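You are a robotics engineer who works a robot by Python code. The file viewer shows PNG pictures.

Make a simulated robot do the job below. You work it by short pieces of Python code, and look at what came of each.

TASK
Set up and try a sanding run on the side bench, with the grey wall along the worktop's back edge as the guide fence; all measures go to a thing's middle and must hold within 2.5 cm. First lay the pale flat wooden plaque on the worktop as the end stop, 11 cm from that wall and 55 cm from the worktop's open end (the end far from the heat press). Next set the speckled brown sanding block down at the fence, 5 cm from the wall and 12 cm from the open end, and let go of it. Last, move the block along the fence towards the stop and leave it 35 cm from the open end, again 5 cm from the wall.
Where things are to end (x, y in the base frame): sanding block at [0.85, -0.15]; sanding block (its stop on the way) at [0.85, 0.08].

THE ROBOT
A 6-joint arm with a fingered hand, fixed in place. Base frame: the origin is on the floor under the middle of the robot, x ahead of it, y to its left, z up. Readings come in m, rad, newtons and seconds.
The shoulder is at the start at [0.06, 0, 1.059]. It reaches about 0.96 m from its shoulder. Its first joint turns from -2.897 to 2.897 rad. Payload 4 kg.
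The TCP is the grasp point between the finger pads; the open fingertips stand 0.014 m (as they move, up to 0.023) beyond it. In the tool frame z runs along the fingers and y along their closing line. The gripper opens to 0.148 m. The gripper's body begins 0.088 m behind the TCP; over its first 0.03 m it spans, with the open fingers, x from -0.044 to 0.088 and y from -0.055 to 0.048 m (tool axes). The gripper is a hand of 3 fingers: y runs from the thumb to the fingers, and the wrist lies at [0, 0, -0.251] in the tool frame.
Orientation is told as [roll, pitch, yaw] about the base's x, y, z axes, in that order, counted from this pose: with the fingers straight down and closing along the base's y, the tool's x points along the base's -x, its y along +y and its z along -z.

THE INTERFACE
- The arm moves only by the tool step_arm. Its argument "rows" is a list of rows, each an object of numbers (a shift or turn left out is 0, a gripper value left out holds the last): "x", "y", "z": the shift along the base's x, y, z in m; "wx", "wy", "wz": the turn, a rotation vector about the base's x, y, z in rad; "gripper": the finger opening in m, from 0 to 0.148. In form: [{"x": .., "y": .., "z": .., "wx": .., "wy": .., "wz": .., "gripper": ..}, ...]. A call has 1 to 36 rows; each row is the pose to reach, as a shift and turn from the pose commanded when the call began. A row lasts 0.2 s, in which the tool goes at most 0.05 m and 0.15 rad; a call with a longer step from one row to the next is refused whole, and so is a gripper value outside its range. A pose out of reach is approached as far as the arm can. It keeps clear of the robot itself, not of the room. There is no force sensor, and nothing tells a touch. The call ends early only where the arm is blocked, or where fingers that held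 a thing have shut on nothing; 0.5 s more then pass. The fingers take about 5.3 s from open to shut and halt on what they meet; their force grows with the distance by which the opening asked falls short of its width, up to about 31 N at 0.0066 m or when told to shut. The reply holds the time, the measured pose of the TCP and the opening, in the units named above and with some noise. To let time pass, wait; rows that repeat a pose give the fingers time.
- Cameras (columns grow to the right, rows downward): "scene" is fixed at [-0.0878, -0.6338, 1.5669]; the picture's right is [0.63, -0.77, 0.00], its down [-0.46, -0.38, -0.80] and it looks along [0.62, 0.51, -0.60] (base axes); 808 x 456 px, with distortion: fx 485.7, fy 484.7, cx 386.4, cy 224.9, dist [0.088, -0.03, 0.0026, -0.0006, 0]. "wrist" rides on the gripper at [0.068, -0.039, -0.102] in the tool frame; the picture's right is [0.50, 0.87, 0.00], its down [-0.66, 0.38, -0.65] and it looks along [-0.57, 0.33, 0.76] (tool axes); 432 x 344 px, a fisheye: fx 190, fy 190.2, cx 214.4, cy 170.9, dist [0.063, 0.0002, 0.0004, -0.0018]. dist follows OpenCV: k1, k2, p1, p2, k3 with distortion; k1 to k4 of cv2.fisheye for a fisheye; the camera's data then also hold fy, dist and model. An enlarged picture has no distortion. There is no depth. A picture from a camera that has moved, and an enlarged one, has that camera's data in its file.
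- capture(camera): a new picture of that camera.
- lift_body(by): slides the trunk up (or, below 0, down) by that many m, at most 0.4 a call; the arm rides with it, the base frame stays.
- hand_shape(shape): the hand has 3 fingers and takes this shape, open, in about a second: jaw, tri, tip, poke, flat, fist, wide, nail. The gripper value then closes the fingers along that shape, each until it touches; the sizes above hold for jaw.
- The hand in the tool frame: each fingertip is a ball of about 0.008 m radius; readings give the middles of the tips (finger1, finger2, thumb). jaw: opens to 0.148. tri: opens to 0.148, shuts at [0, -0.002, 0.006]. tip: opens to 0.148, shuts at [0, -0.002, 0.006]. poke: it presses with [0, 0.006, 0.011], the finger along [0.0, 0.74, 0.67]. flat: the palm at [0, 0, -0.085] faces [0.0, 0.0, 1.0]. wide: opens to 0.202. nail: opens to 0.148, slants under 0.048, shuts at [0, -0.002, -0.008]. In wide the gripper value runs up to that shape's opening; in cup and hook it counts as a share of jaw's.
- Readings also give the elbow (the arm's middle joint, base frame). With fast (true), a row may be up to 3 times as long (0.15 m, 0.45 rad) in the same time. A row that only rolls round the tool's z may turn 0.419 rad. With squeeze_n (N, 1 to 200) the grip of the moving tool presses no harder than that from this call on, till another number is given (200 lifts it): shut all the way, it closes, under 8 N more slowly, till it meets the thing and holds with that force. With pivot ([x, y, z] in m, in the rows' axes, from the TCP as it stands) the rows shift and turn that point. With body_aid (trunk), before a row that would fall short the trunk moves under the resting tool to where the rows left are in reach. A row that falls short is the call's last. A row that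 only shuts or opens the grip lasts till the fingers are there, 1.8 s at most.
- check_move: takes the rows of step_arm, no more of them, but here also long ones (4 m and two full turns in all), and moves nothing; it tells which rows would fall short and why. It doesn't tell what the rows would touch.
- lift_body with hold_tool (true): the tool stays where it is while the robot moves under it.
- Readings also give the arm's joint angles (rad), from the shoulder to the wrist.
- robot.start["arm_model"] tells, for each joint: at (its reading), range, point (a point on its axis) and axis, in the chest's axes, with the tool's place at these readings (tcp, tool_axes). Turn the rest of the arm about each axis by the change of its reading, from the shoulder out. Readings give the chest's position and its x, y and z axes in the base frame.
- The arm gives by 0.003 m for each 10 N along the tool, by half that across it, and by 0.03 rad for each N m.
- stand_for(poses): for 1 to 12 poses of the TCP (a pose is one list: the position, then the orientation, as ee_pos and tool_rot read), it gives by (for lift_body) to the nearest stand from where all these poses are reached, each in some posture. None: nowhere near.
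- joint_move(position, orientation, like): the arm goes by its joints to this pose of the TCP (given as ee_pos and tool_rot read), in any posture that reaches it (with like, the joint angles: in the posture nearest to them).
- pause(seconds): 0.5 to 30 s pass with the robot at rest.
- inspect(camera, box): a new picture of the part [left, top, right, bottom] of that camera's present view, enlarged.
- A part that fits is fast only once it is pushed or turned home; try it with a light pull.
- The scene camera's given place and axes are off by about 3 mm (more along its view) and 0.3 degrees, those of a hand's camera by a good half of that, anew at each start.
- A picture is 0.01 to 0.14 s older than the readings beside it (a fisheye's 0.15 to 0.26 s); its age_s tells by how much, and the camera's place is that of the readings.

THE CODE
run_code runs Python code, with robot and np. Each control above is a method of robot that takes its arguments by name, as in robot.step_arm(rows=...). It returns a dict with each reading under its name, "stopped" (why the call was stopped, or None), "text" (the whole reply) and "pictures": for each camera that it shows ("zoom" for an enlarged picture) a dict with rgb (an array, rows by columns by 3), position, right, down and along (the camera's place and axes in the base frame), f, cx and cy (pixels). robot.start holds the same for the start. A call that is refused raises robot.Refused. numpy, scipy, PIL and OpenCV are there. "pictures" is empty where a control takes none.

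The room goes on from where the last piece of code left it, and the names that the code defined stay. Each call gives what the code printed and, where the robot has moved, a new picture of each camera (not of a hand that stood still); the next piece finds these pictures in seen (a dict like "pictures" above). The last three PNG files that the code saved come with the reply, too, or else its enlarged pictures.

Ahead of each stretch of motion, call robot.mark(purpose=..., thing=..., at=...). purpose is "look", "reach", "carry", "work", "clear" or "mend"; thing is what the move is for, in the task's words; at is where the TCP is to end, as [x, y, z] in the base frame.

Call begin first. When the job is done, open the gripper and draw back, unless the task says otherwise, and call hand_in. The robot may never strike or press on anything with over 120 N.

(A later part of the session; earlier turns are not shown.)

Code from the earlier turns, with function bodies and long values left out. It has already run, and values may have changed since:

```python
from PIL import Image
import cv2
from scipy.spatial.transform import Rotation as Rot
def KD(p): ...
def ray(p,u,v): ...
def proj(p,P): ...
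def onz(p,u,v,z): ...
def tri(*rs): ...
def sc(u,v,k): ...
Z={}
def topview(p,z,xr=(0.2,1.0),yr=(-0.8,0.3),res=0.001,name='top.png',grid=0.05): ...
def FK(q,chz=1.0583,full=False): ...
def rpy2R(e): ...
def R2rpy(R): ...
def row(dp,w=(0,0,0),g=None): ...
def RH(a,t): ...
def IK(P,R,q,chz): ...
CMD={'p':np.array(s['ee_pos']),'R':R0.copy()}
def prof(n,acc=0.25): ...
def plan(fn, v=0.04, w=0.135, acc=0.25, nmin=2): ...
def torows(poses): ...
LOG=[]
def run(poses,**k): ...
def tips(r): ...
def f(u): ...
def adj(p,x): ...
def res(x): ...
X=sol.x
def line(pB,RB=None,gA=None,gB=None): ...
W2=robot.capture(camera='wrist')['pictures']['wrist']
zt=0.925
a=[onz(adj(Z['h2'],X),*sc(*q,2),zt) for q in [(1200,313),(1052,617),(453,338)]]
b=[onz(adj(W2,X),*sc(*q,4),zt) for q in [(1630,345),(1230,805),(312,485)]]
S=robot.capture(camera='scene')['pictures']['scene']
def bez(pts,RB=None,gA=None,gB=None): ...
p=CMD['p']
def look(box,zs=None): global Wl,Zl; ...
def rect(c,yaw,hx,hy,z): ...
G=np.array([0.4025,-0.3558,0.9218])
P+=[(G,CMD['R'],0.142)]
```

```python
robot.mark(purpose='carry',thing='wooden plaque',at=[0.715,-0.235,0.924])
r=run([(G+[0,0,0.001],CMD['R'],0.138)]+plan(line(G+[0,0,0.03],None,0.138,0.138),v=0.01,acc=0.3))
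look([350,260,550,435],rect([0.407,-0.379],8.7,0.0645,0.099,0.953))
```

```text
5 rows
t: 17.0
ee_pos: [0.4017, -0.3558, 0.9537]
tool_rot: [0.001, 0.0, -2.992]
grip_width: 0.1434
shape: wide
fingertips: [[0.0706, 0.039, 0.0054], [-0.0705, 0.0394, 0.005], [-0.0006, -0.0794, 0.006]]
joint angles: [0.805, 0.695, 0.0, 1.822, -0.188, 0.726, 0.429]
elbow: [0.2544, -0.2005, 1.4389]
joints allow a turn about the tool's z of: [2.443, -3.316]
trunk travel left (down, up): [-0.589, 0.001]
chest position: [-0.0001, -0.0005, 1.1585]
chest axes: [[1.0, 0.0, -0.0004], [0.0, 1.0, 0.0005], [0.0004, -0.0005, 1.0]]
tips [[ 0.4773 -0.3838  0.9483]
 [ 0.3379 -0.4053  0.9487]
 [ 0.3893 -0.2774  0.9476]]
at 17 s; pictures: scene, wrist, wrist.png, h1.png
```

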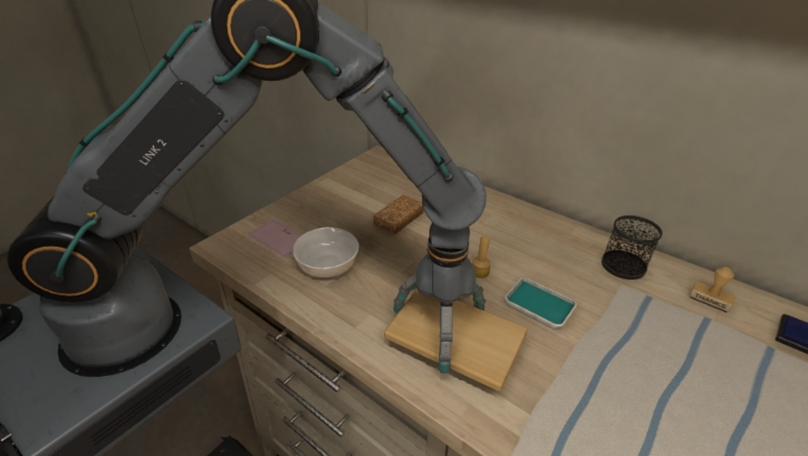

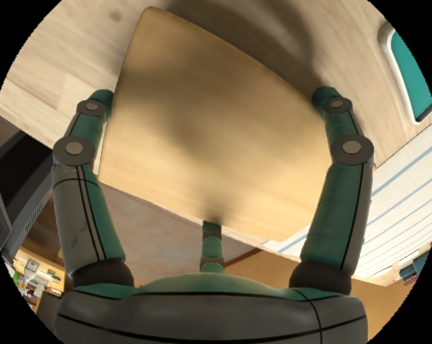

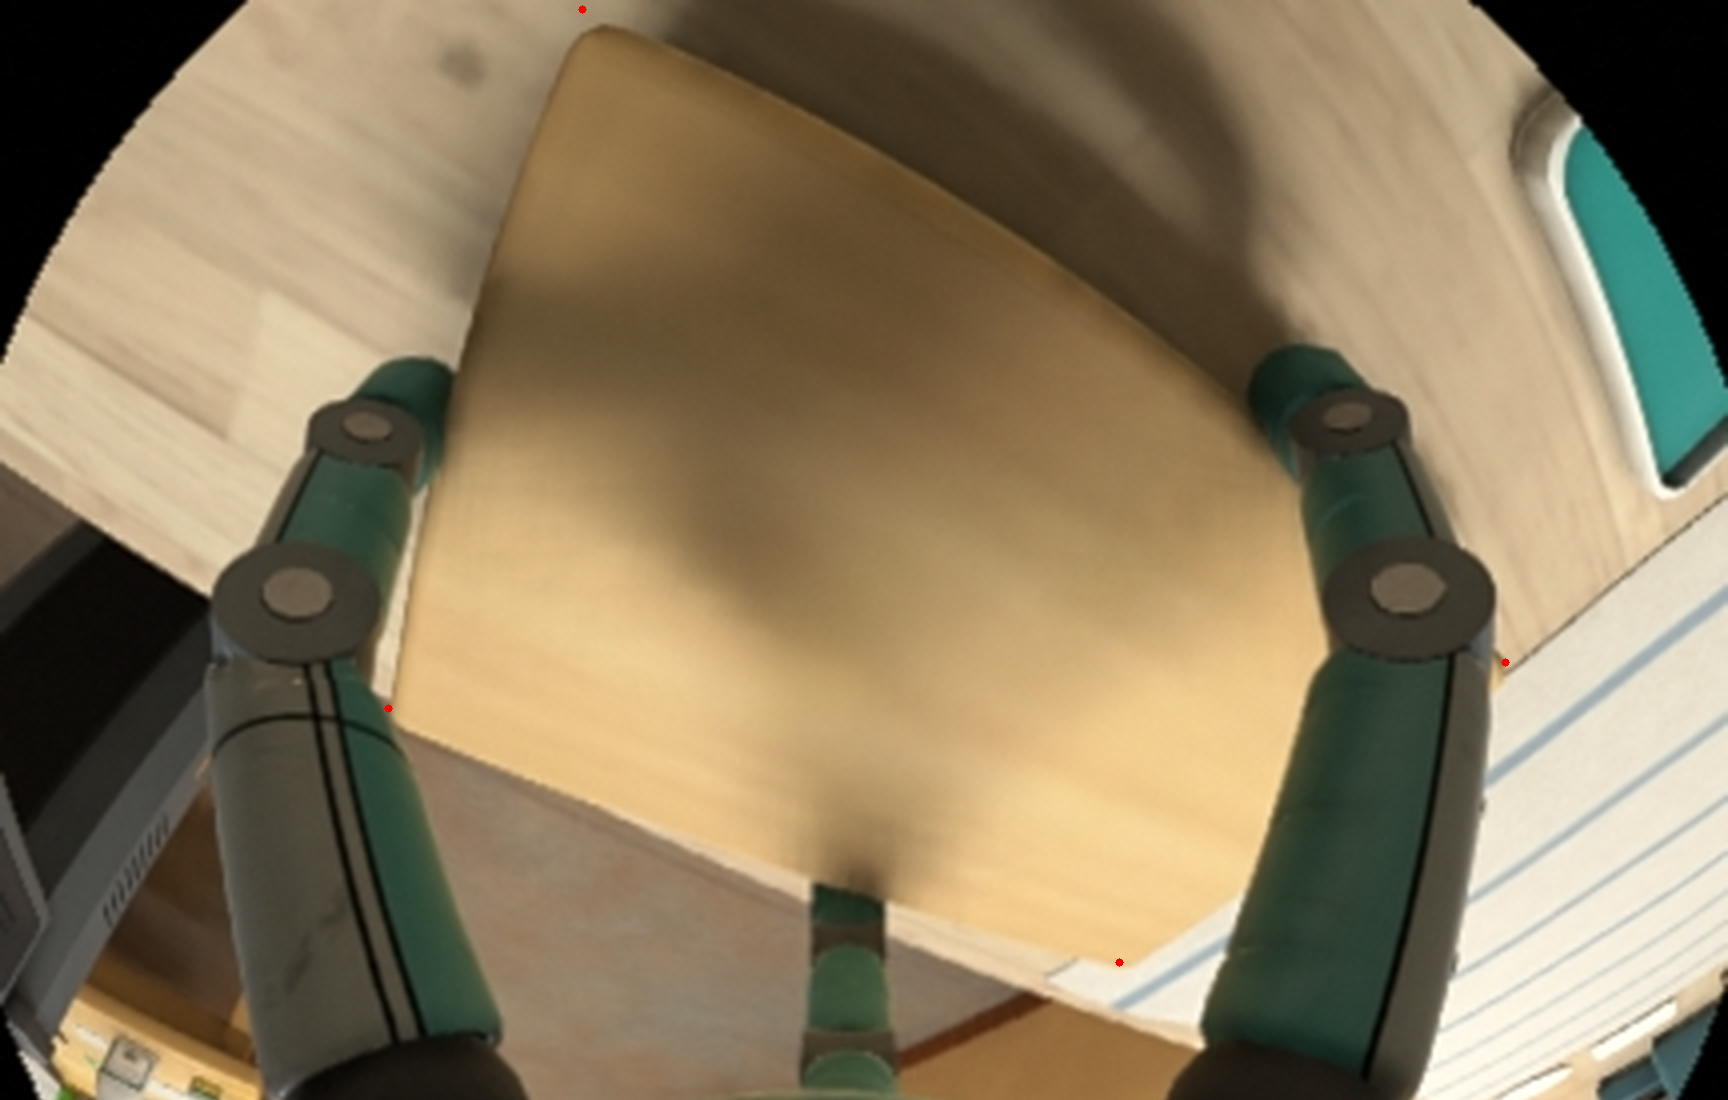

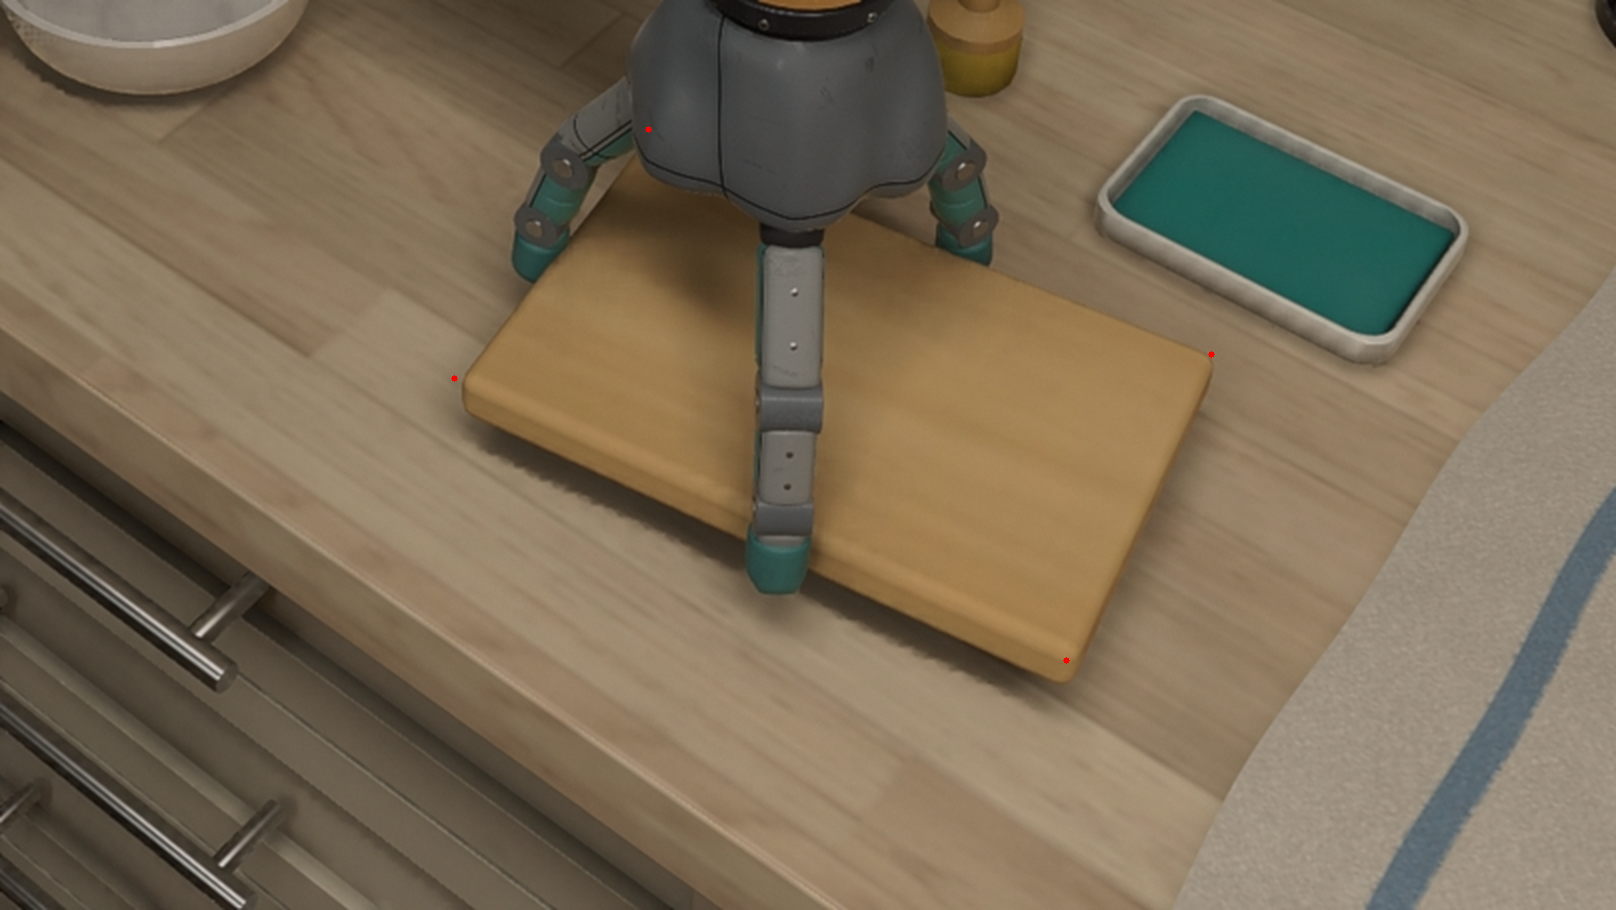

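```python
D=np.array([0.717,-0.232,0.9228]);p=CMD['p']
fn=bez([[0.405,-0.353,1.07],[0.44,-0.335,1.06],[0.58,-0.27,1.045],[0.70,-0.235,1.075],[0.715,-0.232,1.09],[0.717,-0.232,1.01],D],RH(-30,0),0.138,0.138)
worst=1;mr=0
for u in np.linspace(0,1,200):
    q,R,_=fn(u);l=R.T@(np.array([0.603,-0.317,1.0])-q)-[0,0.026,0.008]
    d=np.linalg.norm(np.maximum(np.r_[np.abs(l[:2])-[0.08,0.099],l[2]-0.008],0));worst=min(worst,d)
    mr=max(mr,np.linalg.norm(q+[0,0,0.251]-[0.06,0,1.159]))
print(worst,mr)
P=plan(fn,v=0.026,acc=0.28);print(np.array([a[0] for a in P]))
t=robot.check_move(rows=torows(P))['text'];print(t)
if worst>0.02 and t.startswith('every'):
    r=run(P)
    look([430,160,670,320],rect([0.718,-0.258],0,0.0645,0.099,0.925))
```

```text
0.029293906590771537 0.7004095015900964
[[ 0.4026 -0.3557  0.9547]
 [ 0.4029 -0.3554  0.9631]
 [ 0.4039 -0.3547  0.9767]
 [ 0.4069 -0.3531  0.9944]
 [ 0.4143 -0.3492  1.0142]
 [ 0.4293 -0.342   1.0313]
 [ 0.4501 -0.3325  1.0422]
 [ 0.4727 -0.3225  1.0485]
 [ 0.4959 -0.3126  1.0525]
 [ 0.5194 -0.3029  1.0553]
 [ 0.543  -0.2933  1.0574]
 [ 0.5667 -0.284   1.059 ]
 [ 0.5905 -0.2748  1.0602]
 [ 0.6144 -0.2659  1.0609]
 [ 0.6384 -0.2572  1.0606]
 [ 0.6625 -0.2489  1.0582]
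 [ 0.6856 -0.2411  1.0511]
 [ 0.7037 -0.2355  1.0344]
 [ 0.7124 -0.2331  1.0109]
 [ 0.7155 -0.2323  0.9871]
 [ 0.7166 -0.2321  0.9655]
 [ 0.7169 -0.232   0.9475]
 [ 0.717  -0.232   0.934 ]
 [ 0.717  -0.232   0.9256]
 [ 0.717  -0.232   0.9228]]
every row is in reach
fingertips at the last pose, as now bent (base frame): [[0.788, -0.272, 0.918], [0.646, -0.271, 0.919], [0.717, -0.153, 0.918]]
25 rows
t: 23.3
ee_pos: [0.7179, -0.2317, 0.9243]
tool_rot: [-0.001, 0.0, -3.137]
grip_width: 0.1431
shape: wide
fingertips: [[0.0706, 0.0411, 0.0049], [-0.07, 0.0405, 0.0048], [0.0003, -0.0778, 0.0056]]
joint angles: [0.34, 1.285, 0.0, 0.588, -0.436, 1.506, 0.789]
elbow: [0.4259, -0.1306, 1.2327]
joints allow a turn about the tool's z of: [2.094, -3.665]
trunk travel left (down, up): [-0.589, 0.001]
chest position: [0.0002, -0.0004, 1.1576]
chest axes: [[1.0, 0.0, -0.0012], [0.0, 1.0, 0.0002], [0.0012, -0.0002, 1.0]]
tips [[ 0.7887 -0.2725  0.9194]
 [ 0.6481 -0.2725  0.9195]
 [ 0.7178 -0.1539  0.9188]]
at 23 s; pictures: scene, wrist, wrist.png, h1.png
```

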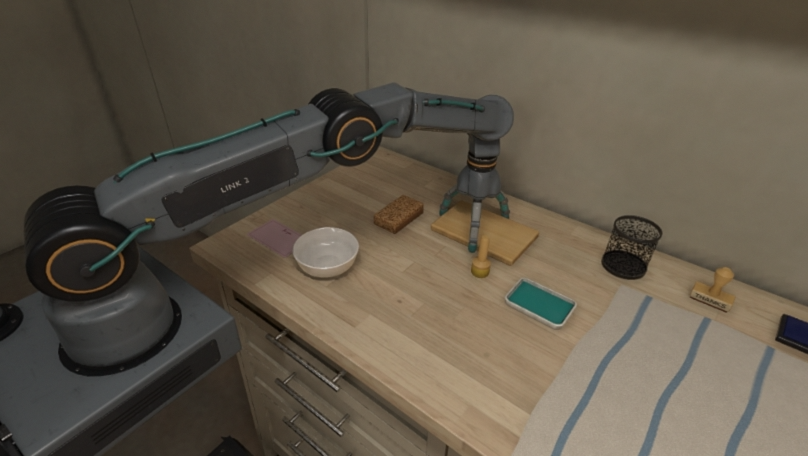

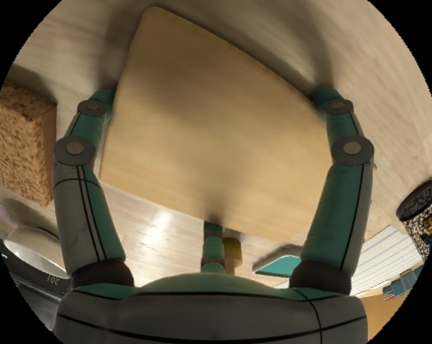

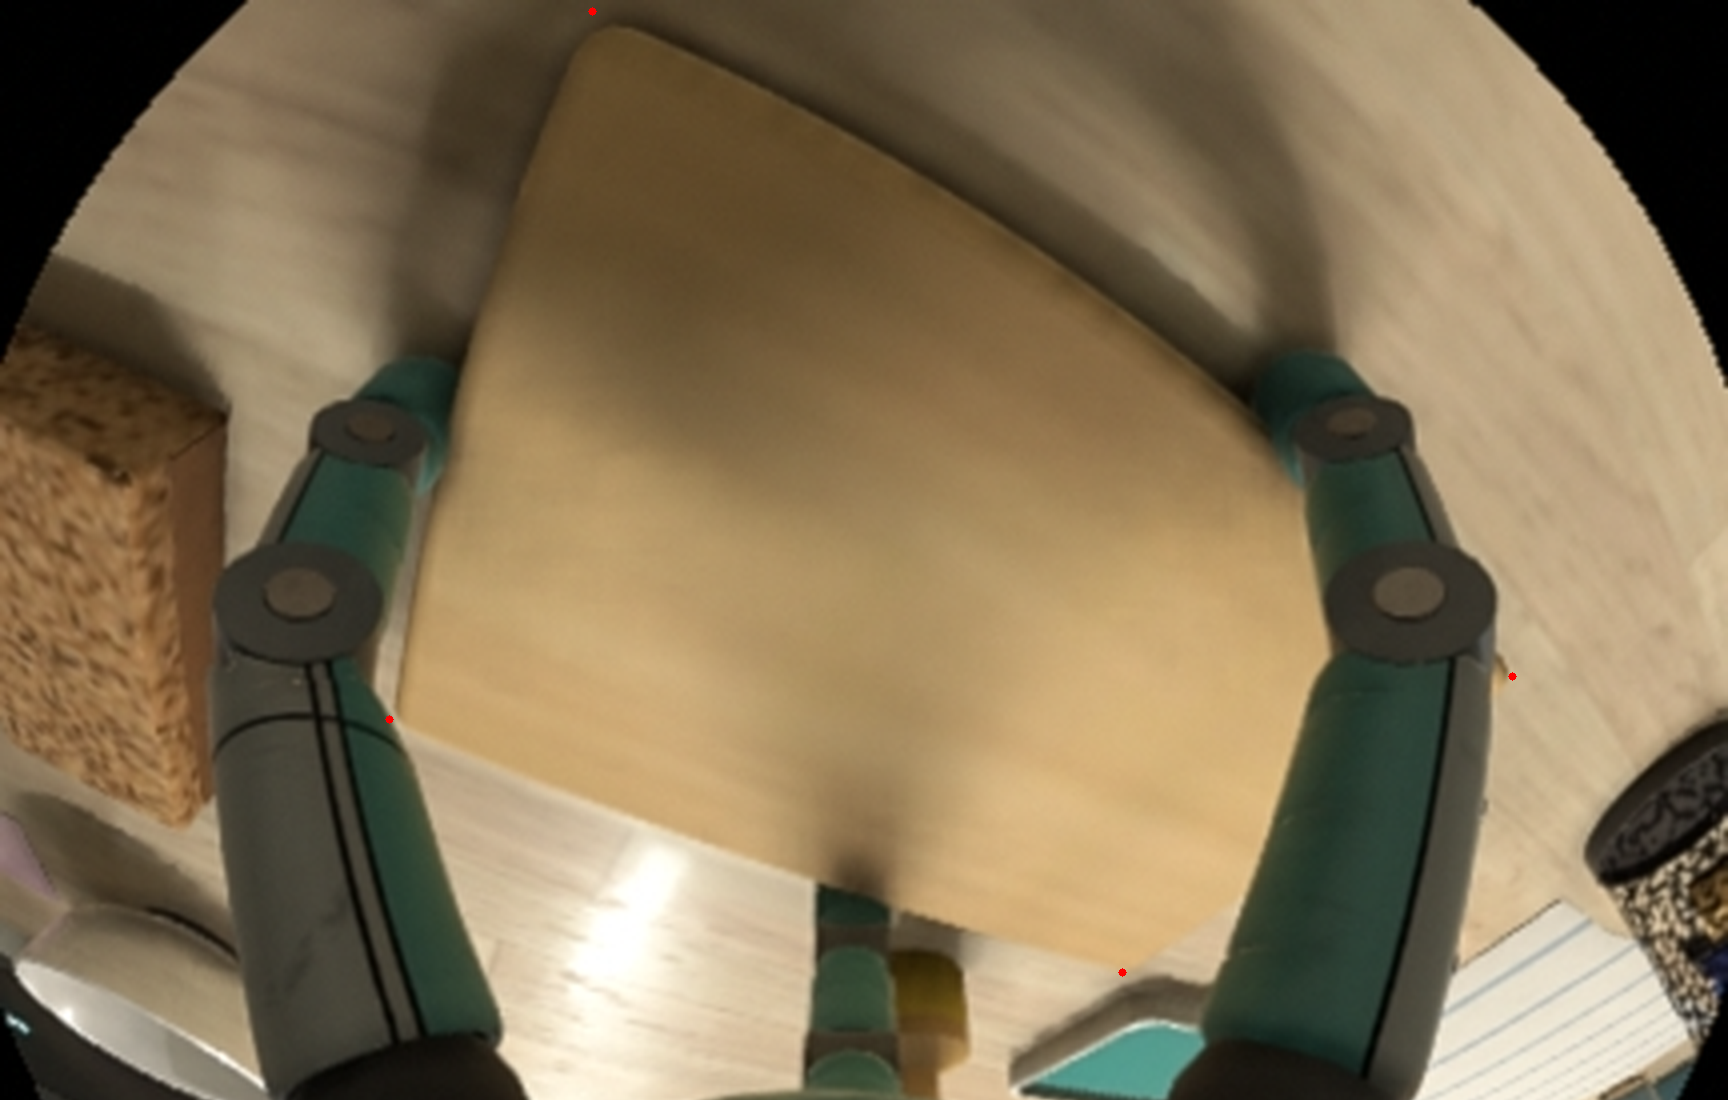

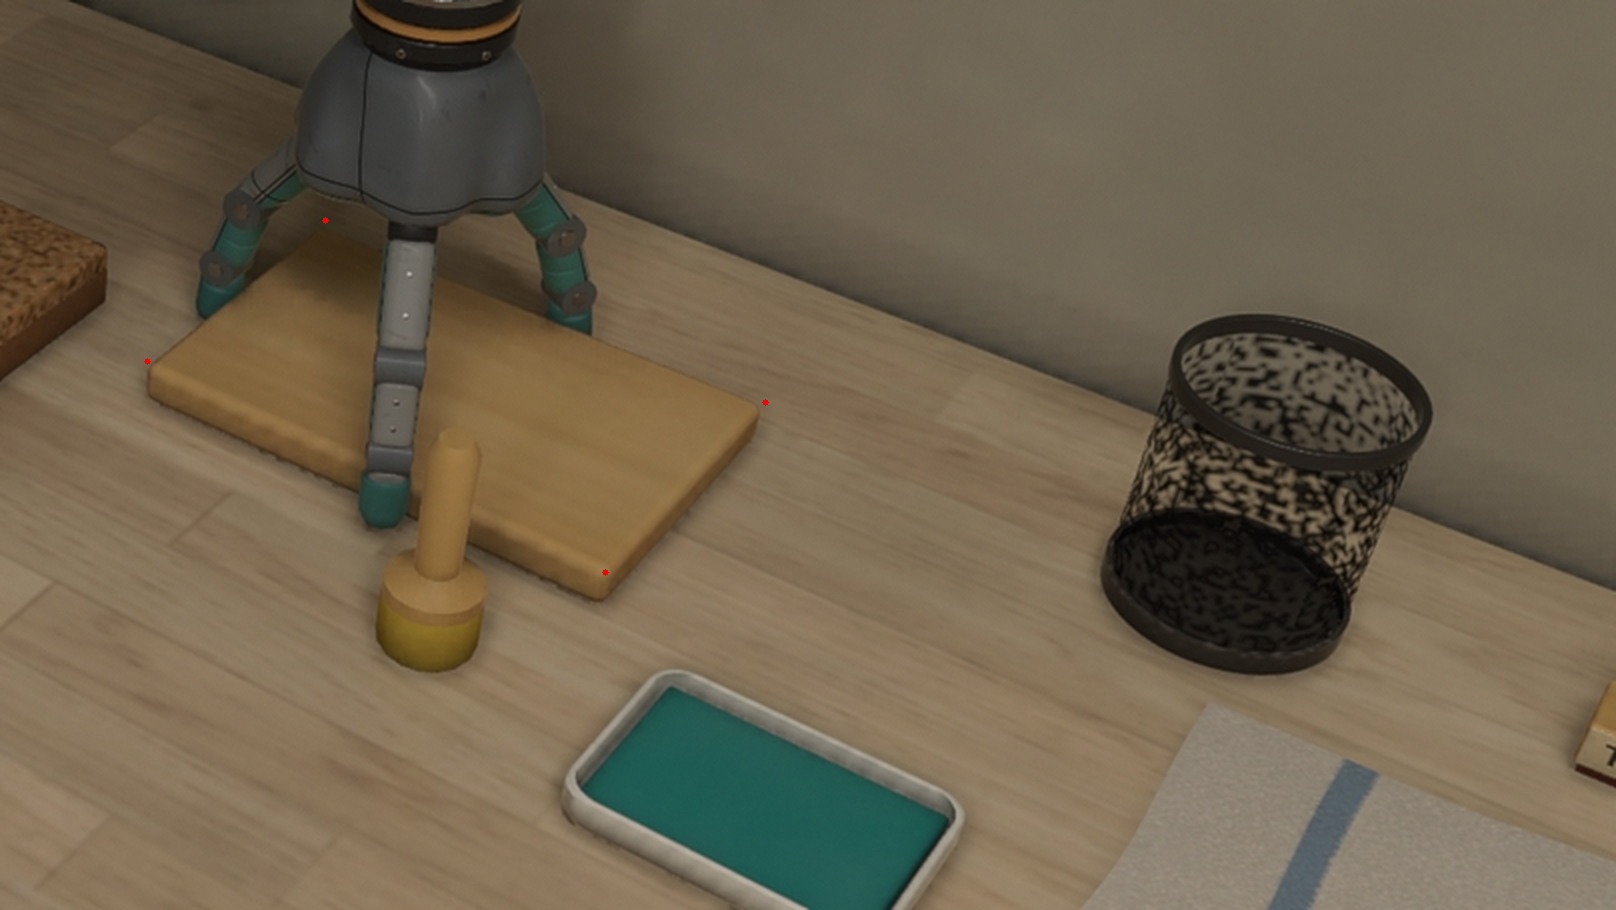

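```python
OFF=np.array([0.001,0.0003,0.0017])  # reading minus command
def tipz(r): return np.interp(r,[0.008,0.025,0.045,0.065,0.082,0.0895,0.096,0.099,0.109],[0.006,0.012,0.015,0.012,0.0063,0.001,-0.003,-0.005,-0.012])
def Mloc(g):
    r=g/2+0.008;return np.array([-0.866*r/2,-r/4,tipz(r)])   # middle between thumb and finger2
g=0.158
M0=CMD['p']+CMD['R']@Mloc(g);M1=np.array([0.789-0.0338,-0.352+0.0412,0.9205])-OFF
def f(u):
    R=RH(-30,28*np.sin(u*np.pi/2));M=M0+(M1-M0)*u**1.4;return M-R@Mloc(g),R,g
robot.mark(purpose='work',thing='wooden plaque',at=f(1)[0].tolist())
P=[(CMD['p'].copy(),CMD['R'],g)]+plan(f,v=0.012,w=0.07,acc=0.25)
print(M0,M1,max(np.linalg.norm(q-0.251*R[:,2]-[0.06,0,1.159]) for q,R,_ in P))
t=robot.check_move(rows=torows(P))['text'];print(t)
if t.startswith('every'):
    r=run(P)
    look([430,160,670,320],rect([0.789,-0.352],0,0.0645,0.099,0.925))
```

```text
[ 0.6793 -0.2103  0.92  ] [ 0.7542 -0.3111  0.9188] 0.6969160925104255
every row is in reach
fingertips at the last pose, as now bent (base frame): [[0.851, -0.367, 0.977], [0.723, -0.374, 0.92], [0.793, -0.255, 0.92]]
15 rows
t: 27.9
ee_pos: [0.7856, -0.3288, 0.9423]
tool_rot: [0.257, 0.413, -3.089]
grip_width: 0.157
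shape: wide
fingertips: [[0.0756, 0.0432, 0.0042], [-0.0748, 0.0428, 0.0027], [0.0001, -0.087, 0.0033]]
joint angles: [0.41, 1.213, 0.0, 0.785, -0.286, 0.771, 1.018]
elbow: [0.4082, -0.1502, 1.2599]
joints allow a turn about the tool's z of: [1.92, -4.014]
trunk travel left (down, up): [-0.589, 0.001]
chest position: [-0.0002, -0.0004, 1.1577]
chest axes: [[1.0, 0.0, -0.0009], [0.0, 1.0, 0.0001], [0.0009, -0.0001, 1.0]]
tips [[ 0.8542 -0.3681  0.979 ]
 [ 0.7161 -0.3746  0.9199]
 [ 0.7915 -0.2451  0.9192]]
at 28 s; pictures: scene, wrist, wrist.png, h1.png
```

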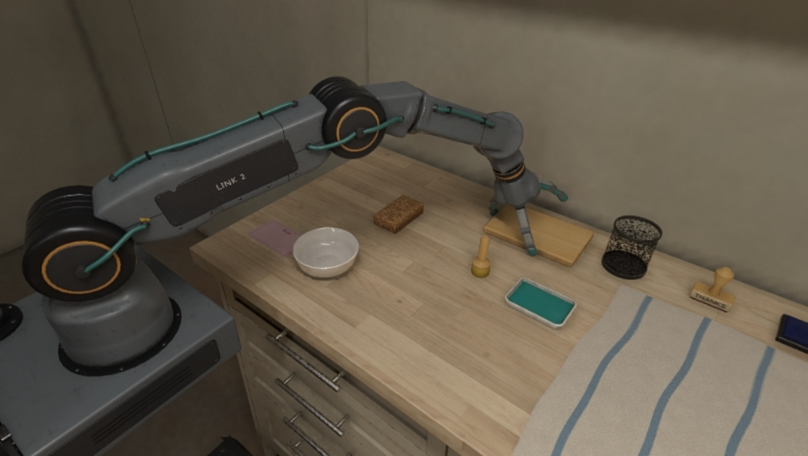

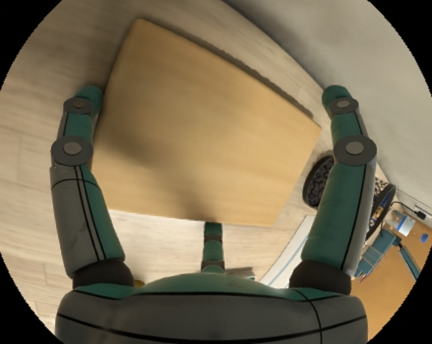

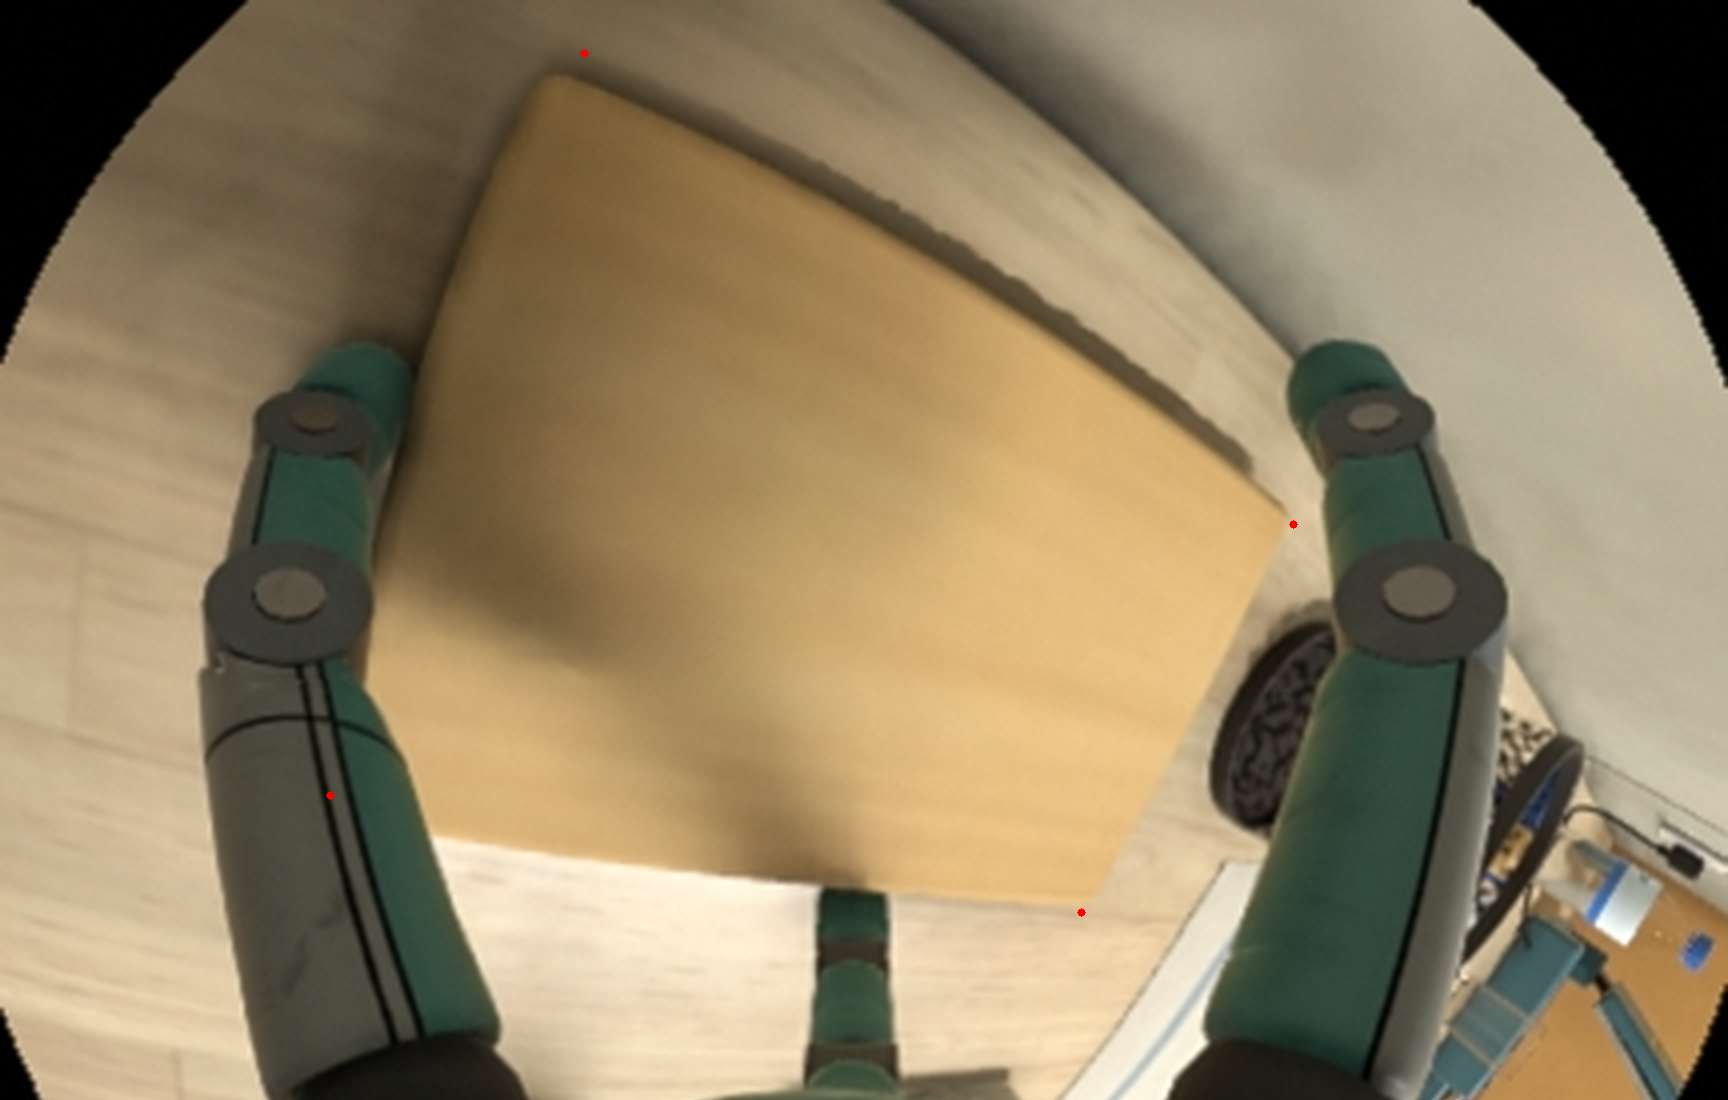

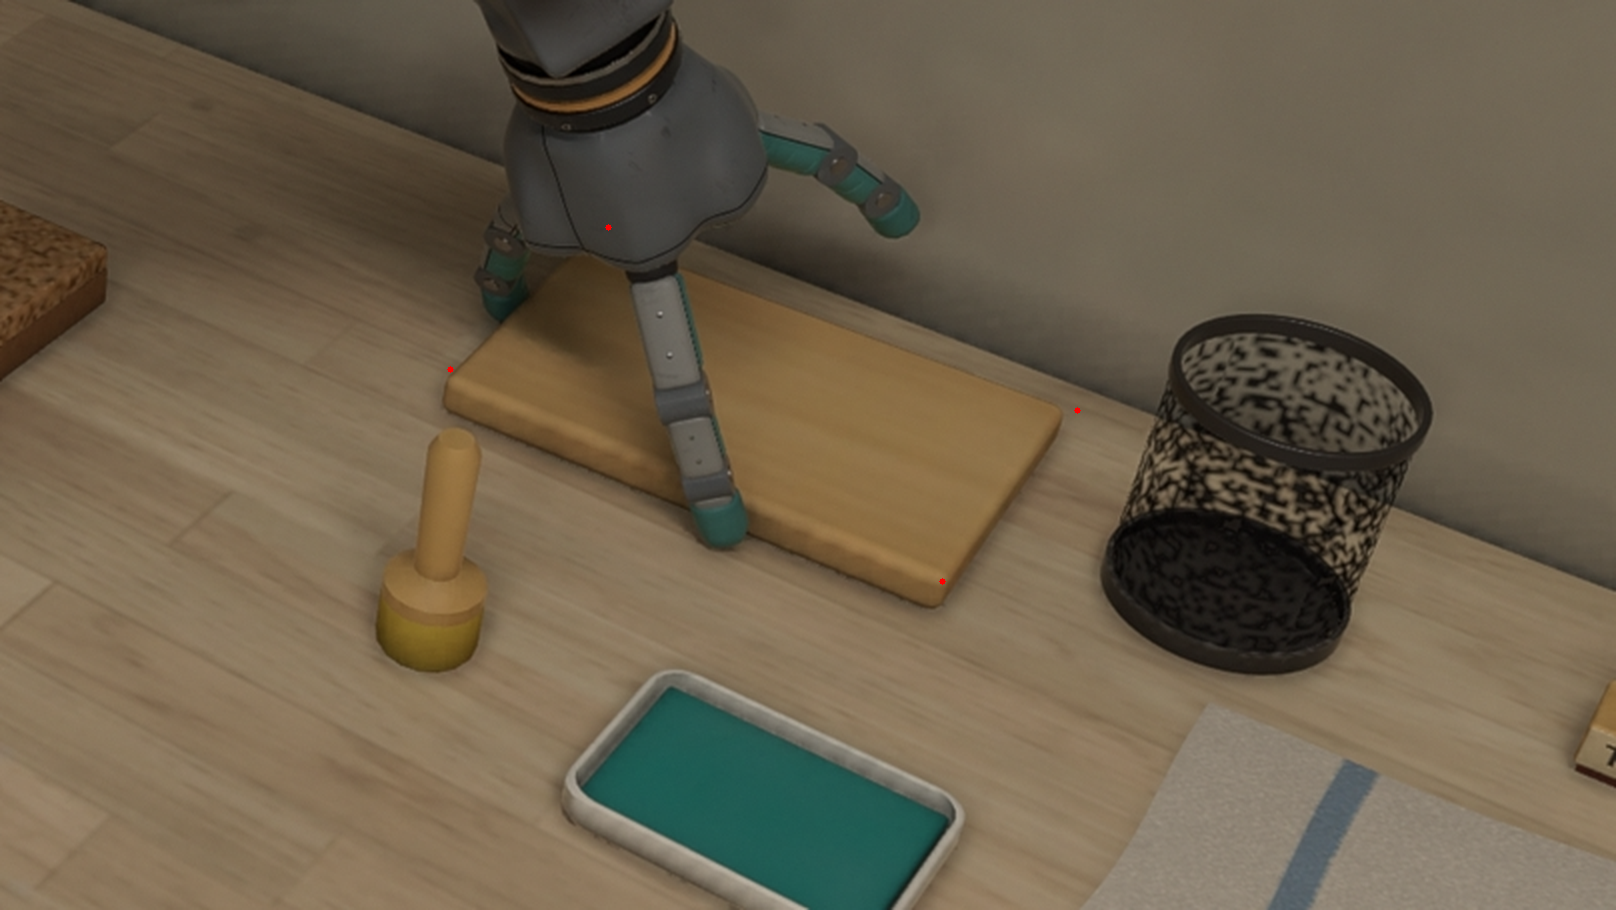

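```python
W3=Wl;Z3=Zl
print('back edge',np.array([onz(adj(W3,X),*sc(*q,4),0.9095) for q in [(886,0),(1100,175),(1290,355),(1555,730)]]))
c=np.array([onz(adj(W3,X),*sc(*q,4),0.924) for q in [(548,66),(1292,515),(1088,906)]]);print(c,(c[0]+c[2])/2)
c=np.array([onz(adj(Z3,X),*sc(*q,2),0.924) for q in [(443,378),(1065,410),(940,583)]]);print(c,(c[0]+c[1])/2)
zb=adj(Z['blk'],X)
print('blk bottom',np.array([onz(zb,*q,0.9087) for q in [(221,308),(369,378),(568,230)]]))
c=np.array([onz(zb,*q,0.9087+0.0275) for q in [(219,240),(369,308),(570,162),(426,99)]]);print(c,c.mean(0))
def pose(M,a,t,g):
    R=RH(a,t);return np.array(M)-R@Mloc(g),R
qn=np.array(LOG[-1]['joint angles'])
for t in (70,):
  q=[-0.29,1.09,0,1.29,0.5,-1.83,-1.]
  for M,a in [([0.643,-0.076,0.98],-90),([0.643,-0.076,0.927],-90),([0.72,-0.04,0.96],-60),([0.80,0.02,0.96],-30),([0.848,0.08,0.927],0),([0.848,-0.15,0.927],0),([0.75,-0.15,1.05],0)]:
    q,e=IK(*pose(M,a,t,0.125),q,1.158);q[6]=(q[6]+np.pi)%(2*np.pi)-np.pi;print(q.round(2),round(e,4))
```

```text
back edge [[ 0.8982 -0.2944  0.9095]
 [ 0.8964 -0.3544  0.9095]
 [ 0.8983 -0.438   0.9095]
 [ 0.8972 -0.9513  0.9095]]
[[ 0.8496 -0.249   0.924 ]
 [ 0.8556 -0.4501  0.924 ]
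 [ 0.7262 -0.4539  0.924 ]] [ 0.7879 -0.3515  0.924 ]
[[ 0.7188 -0.2533  0.924 ]
 [ 0.8518 -0.4472  0.924 ]
 [ 0.7246 -0.4506  0.924 ]] [ 0.7853 -0.3502  0.924 ]
blk bottom [[ 0.5882 -0.0489  0.9087]
 [ 0.5896 -0.1094  0.9087]
 [ 0.6957 -0.1103  0.9087]]
[[ 0.5876 -0.0491  0.9362]
 [ 0.5895 -0.1091  0.9362]
 [ 0.6953 -0.1098  0.9362]
 [ 0.6953 -0.0495  0.9362]] [ 0.6419 -0.0794  0.9362]
[-0.26  1.09  0.    1.31  2.56 -1.79  0.89] 0.0
[-0.26  1.19  0.    1.27  2.53 -1.76  0.93] 0.0
[-0.29  1.06  0.    1.48  1.97 -1.36  0.79] 0.0
[-0.25  1.04  0.    1.54  1.31 -1.01  0.8 ] 0.0
[-0.14  1.11  0.    1.49  0.42 -0.8   1.14] 0.0
[ 0.26  1.14  0.    1.42 -0.2  -0.78  1.48] 0.0
[ 0.32  0.74  0.    1.88 -0.23 -0.85  1.5 ] 0.0
at 28 s; pictures: none, as the robot has not moved
```

```python
def handpts(P,R,g):
    r=g/2+0.008;z=tipz(r)
    L=np.array([[.866*r,r/2,z],[-.866*r,r/2,z],[0,-r,z],[0.08,-0.046,-0.102]])
    return P+L@R.T
g=0.158
pU,RU=pose([0.715,-0.27,0.99],-28,36,g)
qa,e=IK(pU,RU,qn,1.158);print(qa,e)
pB,RB=pose([0.643,-0.066,0.99],-90,70,g)
qb,e=IK(pB,RB,[-0.26,1.09,0,1.31,2.56,-1.79,0.89],1.158);print(qb,e,pB,R2rpy(RB))
for u in np.linspace(0,1,13):
    P,R,pts=FK(qa+(qb-qa)*u,1.158,True);h=handpts(P,R,g)
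    print(round(u,2),P.round(3),'dir',R[:,2].round(2),'minz',h[:,2].min().round(3),'maxx',h[:,0].max().round(3),'brush',np.linalg.norm(h-[.603,-.317,1.0],axis=1).min().round(3),'elbow',pts[3].round(2))
```

```text
[ 0.3709  0.8743  0.      1.3527 -0.3265  0.3438  1.2854] 3.410537987279904e-07
[-0.2648  1.063   0.      1.3138  2.5638 -1.8055  0.8776] 2.0158208366591562e-07 [ 0.643  -0.0783  1.0318] [0.9416 0.9507 2.6068]
0.0 [ 0.745 -0.286  1.018] dir [ 0.52 -0.28 -0.81] minz 0.99 maxx 0.808 brush 0.08 elbow [ 0.36 -0.12  1.38]
0.08 [ 0.79  -0.243  1.03 ] dir [ 0.65 -0.22 -0.73] minz 0.989 maxx 0.845 brush 0.131 elbow [ 0.37 -0.1   1.38]
0.17 [ 0.827 -0.209  1.048] dir [ 0.76 -0.21 -0.62] minz 0.996 maxx 0.871 brush 0.182 elbow [ 0.38 -0.09  1.37]
0.25 [ 0.853 -0.186  1.067] dir [ 0.83 -0.24 -0.51] minz 1.006 maxx 0.885 brush 0.223 elbow [ 0.39 -0.07  1.37]
0.33 [ 0.868 -0.172  1.084] dir [ 0.86 -0.3  -0.41] minz 1.017 maxx 0.897 brush 0.249 elbow [ 0.39 -0.05  1.36]
0.42 [ 0.872 -0.165  1.095] dir [ 0.85 -0.4  -0.33] minz 1.025 maxx 0.91 brush 0.26 elbow [ 0.4  -0.04  1.36]
0.5 [ 0.864 -0.162  1.1  ] dir [ 0.81 -0.52 -0.28] minz 1.027 maxx 0.913 brush 0.258 elbow [ 0.4  -0.02  1.35]
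0.58 [ 0.846 -0.16   1.097] dir [ 0.73 -0.63 -0.26] minz 1.024 maxx 0.905 brush 0.243 elbow [ 0.41 -0.    1.34]
0.67 [ 0.817 -0.155  1.088] dir [ 0.62 -0.74 -0.26] minz 1.016 maxx 0.885 brush 0.223 elbow [0.41 0.02 1.34]
0.75 [ 0.781 -0.145  1.074] dir [ 0.48 -0.83 -0.28] minz 1.005 maxx 0.856 brush 0.204 elbow [0.41 0.04 1.33]
0.83 [ 0.738 -0.13   1.058] dir [ 0.33 -0.89 -0.31] minz 0.996 maxx 0.817 brush 0.198 elbow [0.41 0.06 1.33]
0.92 [ 0.691 -0.107  1.044] dir [ 0.16 -0.93 -0.33] minz 0.99 maxx 0.771 brush 0.215 elbow [0.41 0.07 1.32]
1.0 [ 0.643 -0.078  1.032] dir [ 0.   -0.94 -0.34] minz 0.99 maxx 0.723 brush 0.238 elbow [0.41 0.09 1.32]
at 28 s; pictures: none, as the robot has not moved
```

```python
from scipy.interpolate import PchipInterpolator as PC, CubicSpline as CS
q0,_=IK(CMD['p'],CMD['R'],qn,1.158)
pB,RB=pose(np.array([0.643,-0.072,0.975])-OFF,-90,70,0.158)
qb,e=IK(pB,RB,qb,1.158)
us=[0,0.2,0.42,0.72,1]
Q=np.array([q0,[0.36,0.86,0,1.36,-0.28,0.33,1.15],[0.22,0.74,0,1.64,-0.15,-0.30,1.3],[-0.04,0.84,0,1.60,1.25,-0.95,1.12],qb])
sp=PC(us,Q)
def f(u):
    P,R=FK(sp(u),1.158);return P,Rot.from_matrix(R).as_matrix(),0.158
P=plan(f,v=0.03,w=0.11,acc=0.22)
for p,R,_ in P:
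    h=handpts(p,R,0.158);print(p.round(3),'dir',R[:,2].round(2),'f2',h[1].round(3),'th',h[2].round(3),'maxx',h[:,0].max().round(3),'brush',np.linalg.norm(h-[.603,-.317,1.0],axis=1).min().round(3))
ext=[pose(M,a,70,0.125)+(None,) for M,a in [([0.643,-0.08,0.927],-90),([0.72,-0.04,0.96],-60),([0.80,0.02,0.96],-30),([0.848,0.08,0.927],0),([0.848,-0.15,0.927],0)]]
print(len(P),robot.check_move(rows=torows(P))['text']);print(robot.check_move(rows=torows(P+ext))['text'])
```

```text
[ 0.785 -0.329  0.945] dir [ 0.41 -0.24 -0.88] f2 [ 0.715 -0.376  0.922] th [ 0.79  -0.245  0.922] maxx 0.853 brush 0.149
[ 0.781 -0.327  0.954] dir [ 0.41 -0.24 -0.88] f2 [ 0.711 -0.374  0.931] th [ 0.786 -0.243  0.93 ] maxx 0.848 brush 0.141
[ 0.774 -0.322  0.967] dir [ 0.42 -0.25 -0.87] f2 [ 0.705 -0.37   0.945] th [ 0.778 -0.239  0.943] maxx 0.842 brush 0.128
[ 0.765 -0.313  0.985] dir [ 0.44 -0.25 -0.86] f2 [ 0.698 -0.364  0.962] th [ 0.768 -0.23   0.959] maxx 0.833 brush 0.112
[ 0.756 -0.3    1.005] dir [ 0.47 -0.26 -0.84] f2 [ 0.691 -0.353  0.981] th [ 0.757 -0.218  0.976] maxx 0.824 brush 0.097
[ 0.75  -0.28   1.024] dir [ 0.52 -0.26 -0.81] f2 [ 0.689 -0.337  0.999] th [ 0.748 -0.199  0.993] maxx 0.817 brush 0.089
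[ 0.753 -0.254  1.036] dir [ 0.6  -0.25 -0.76] f2 [ 0.698 -0.316  1.01 ] th [ 0.749 -0.174  1.003] maxx 0.818 brush 0.096
[ 0.759 -0.227  1.048] dir [ 0.67 -0.22 -0.71] f2 [ 0.71  -0.292  1.018] th [ 0.753 -0.148  1.013] maxx 0.821 brush 0.111
[ 0.767 -0.201  1.059] dir [ 0.73 -0.19 -0.66] f2 [ 0.723 -0.269  1.026] th [ 0.76  -0.122  1.023] maxx 0.825 brush 0.132
[ 0.777 -0.177  1.072] dir [ 0.78 -0.16 -0.6 ] f2 [ 0.739 -0.246  1.037] th [ 0.769 -0.098  1.035] maxx 0.831 brush 0.157
[ 0.789 -0.154  1.087] dir [ 0.83 -0.13 -0.54] f2 [ 0.757 -0.225  1.05 ] th [ 0.78  -0.077  1.049] maxx 0.838 brush 0.186
[ 0.804 -0.134  1.104] dir [ 0.87 -0.11 -0.47] f2 [ 0.776 -0.206  1.064] th [ 0.795 -0.056  1.064] maxx 0.847 brush 0.215
[ 0.817 -0.116  1.119] dir [ 0.91 -0.12 -0.4 ] f2 [ 0.791 -0.185  1.074] th [ 0.814 -0.037  1.083] maxx 0.853 brush 0.241
[ 0.825 -0.107  1.129] dir [ 0.93 -0.15 -0.34] f2 [ 0.799 -0.173  1.078] th [ 0.83  -0.026  1.097] maxx 0.855 brush 0.255
[ 0.829 -0.105  1.133] dir [ 0.93 -0.21 -0.3 ] f2 [ 0.8   -0.166  1.078] th [ 0.842 -0.023  1.106] maxx 0.853 brush 0.261
[ 0.83  -0.107  1.134] dir [ 0.92 -0.27 -0.28] f2 [ 0.798 -0.161  1.074] th [ 0.85  -0.025  1.112] maxx 0.85 brush 0.26
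[ 0.827 -0.11   1.132] dir [ 0.9  -0.34 -0.27] f2 [ 0.793 -0.159  1.068] th [ 0.855 -0.03   1.114] maxx 0.855 brush 0.256
[ 0.821 -0.115  1.127] dir [ 0.87 -0.42 -0.26] f2 [ 0.784 -0.158  1.06 ] th [ 0.858 -0.037  1.113] maxx 0.858 brush 0.248
[ 0.812 -0.12   1.119] dir [ 0.82 -0.5  -0.27] f2 [ 0.771 -0.156  1.051] th [ 0.856 -0.046  1.108] maxx 0.856 brush 0.238
[ 0.799 -0.125  1.111] dir [ 0.77 -0.58 -0.27] f2 [ 0.755 -0.155  1.042] th [ 0.852 -0.056  1.101] maxx 0.852 brush 0.226
[ 0.784 -0.128  1.102] dir [ 0.7  -0.66 -0.27] f2 [ 0.737 -0.154  1.034] th [ 0.844 -0.065  1.092] maxx 0.844 brush 0.214
[ 0.768 -0.13   1.092] dir [ 0.62 -0.73 -0.28] f2 [ 0.717 -0.151  1.025] th [ 0.834 -0.074  1.081] maxx 0.834 brush 0.203
[ 0.751 -0.13   1.082] dir [ 0.53 -0.8  -0.29] f2 [ 0.696 -0.147  1.016] th [ 0.822 -0.082  1.068] maxx 0.822 brush 0.195
[ 0.732 -0.128  1.07 ] dir [ 0.44 -0.85 -0.3 ] f2 [ 0.673 -0.139  1.007] th [ 0.807 -0.086  1.053] maxx 0.807 brush 0.192
[ 0.712 -0.122  1.058] dir [ 0.34 -0.89 -0.31] f2 [ 0.65  -0.129  0.998] th [ 0.79  -0.089  1.037] maxx 0.79 brush 0.194
[ 0.693 -0.115  1.046] dir [ 0.25 -0.92 -0.32] f2 [ 0.627 -0.116  0.99 ] th [ 0.772 -0.088  1.02 ] maxx 0.772 brush 0.203
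[ 0.676 -0.106  1.035] dir [ 0.16 -0.93 -0.33] f2 [ 0.606 -0.103  0.983] th [ 0.754 -0.085  1.004] maxx 0.754 brush 0.215
[ 0.662 -0.098  1.027] dir [ 0.09 -0.94 -0.34] f2 [ 0.589 -0.091  0.979] th [ 0.739 -0.08   0.991] maxx 0.739 brush 0.222
[ 0.651 -0.091  1.02 ] dir [ 0.04 -0.94 -0.34] f2 [ 0.577 -0.081  0.976] th [ 0.727 -0.076  0.981] maxx 0.727 brush 0.223
[ 0.644 -0.086  1.016] dir [ 0.01 -0.94 -0.34] f2 [ 0.569 -0.074  0.974] th [ 0.72  -0.073  0.975] maxx 0.723 brush 0.225
[ 0.642 -0.085  1.015] dir [ 0.   -0.94 -0.34] f2 [ 0.567 -0.072  0.973] th [ 0.717 -0.072  0.973] maxx 0.722 brush 0.225
31 every row is in reach
fingertips at the last pose, as now bent (base frame): [[0.643, -0.118, 1.097], [0.568, -0.072, 0.975], [0.718, -0.072, 0.975]]
every row is in reach
fingertips at the last pose, as now bent (base frame): [[0.884, -0.149, 1.046], [0.839, -0.225, 0.923], [0.839, -0.075, 0.923]]
at 28 s; pictures: scene, wrist
```

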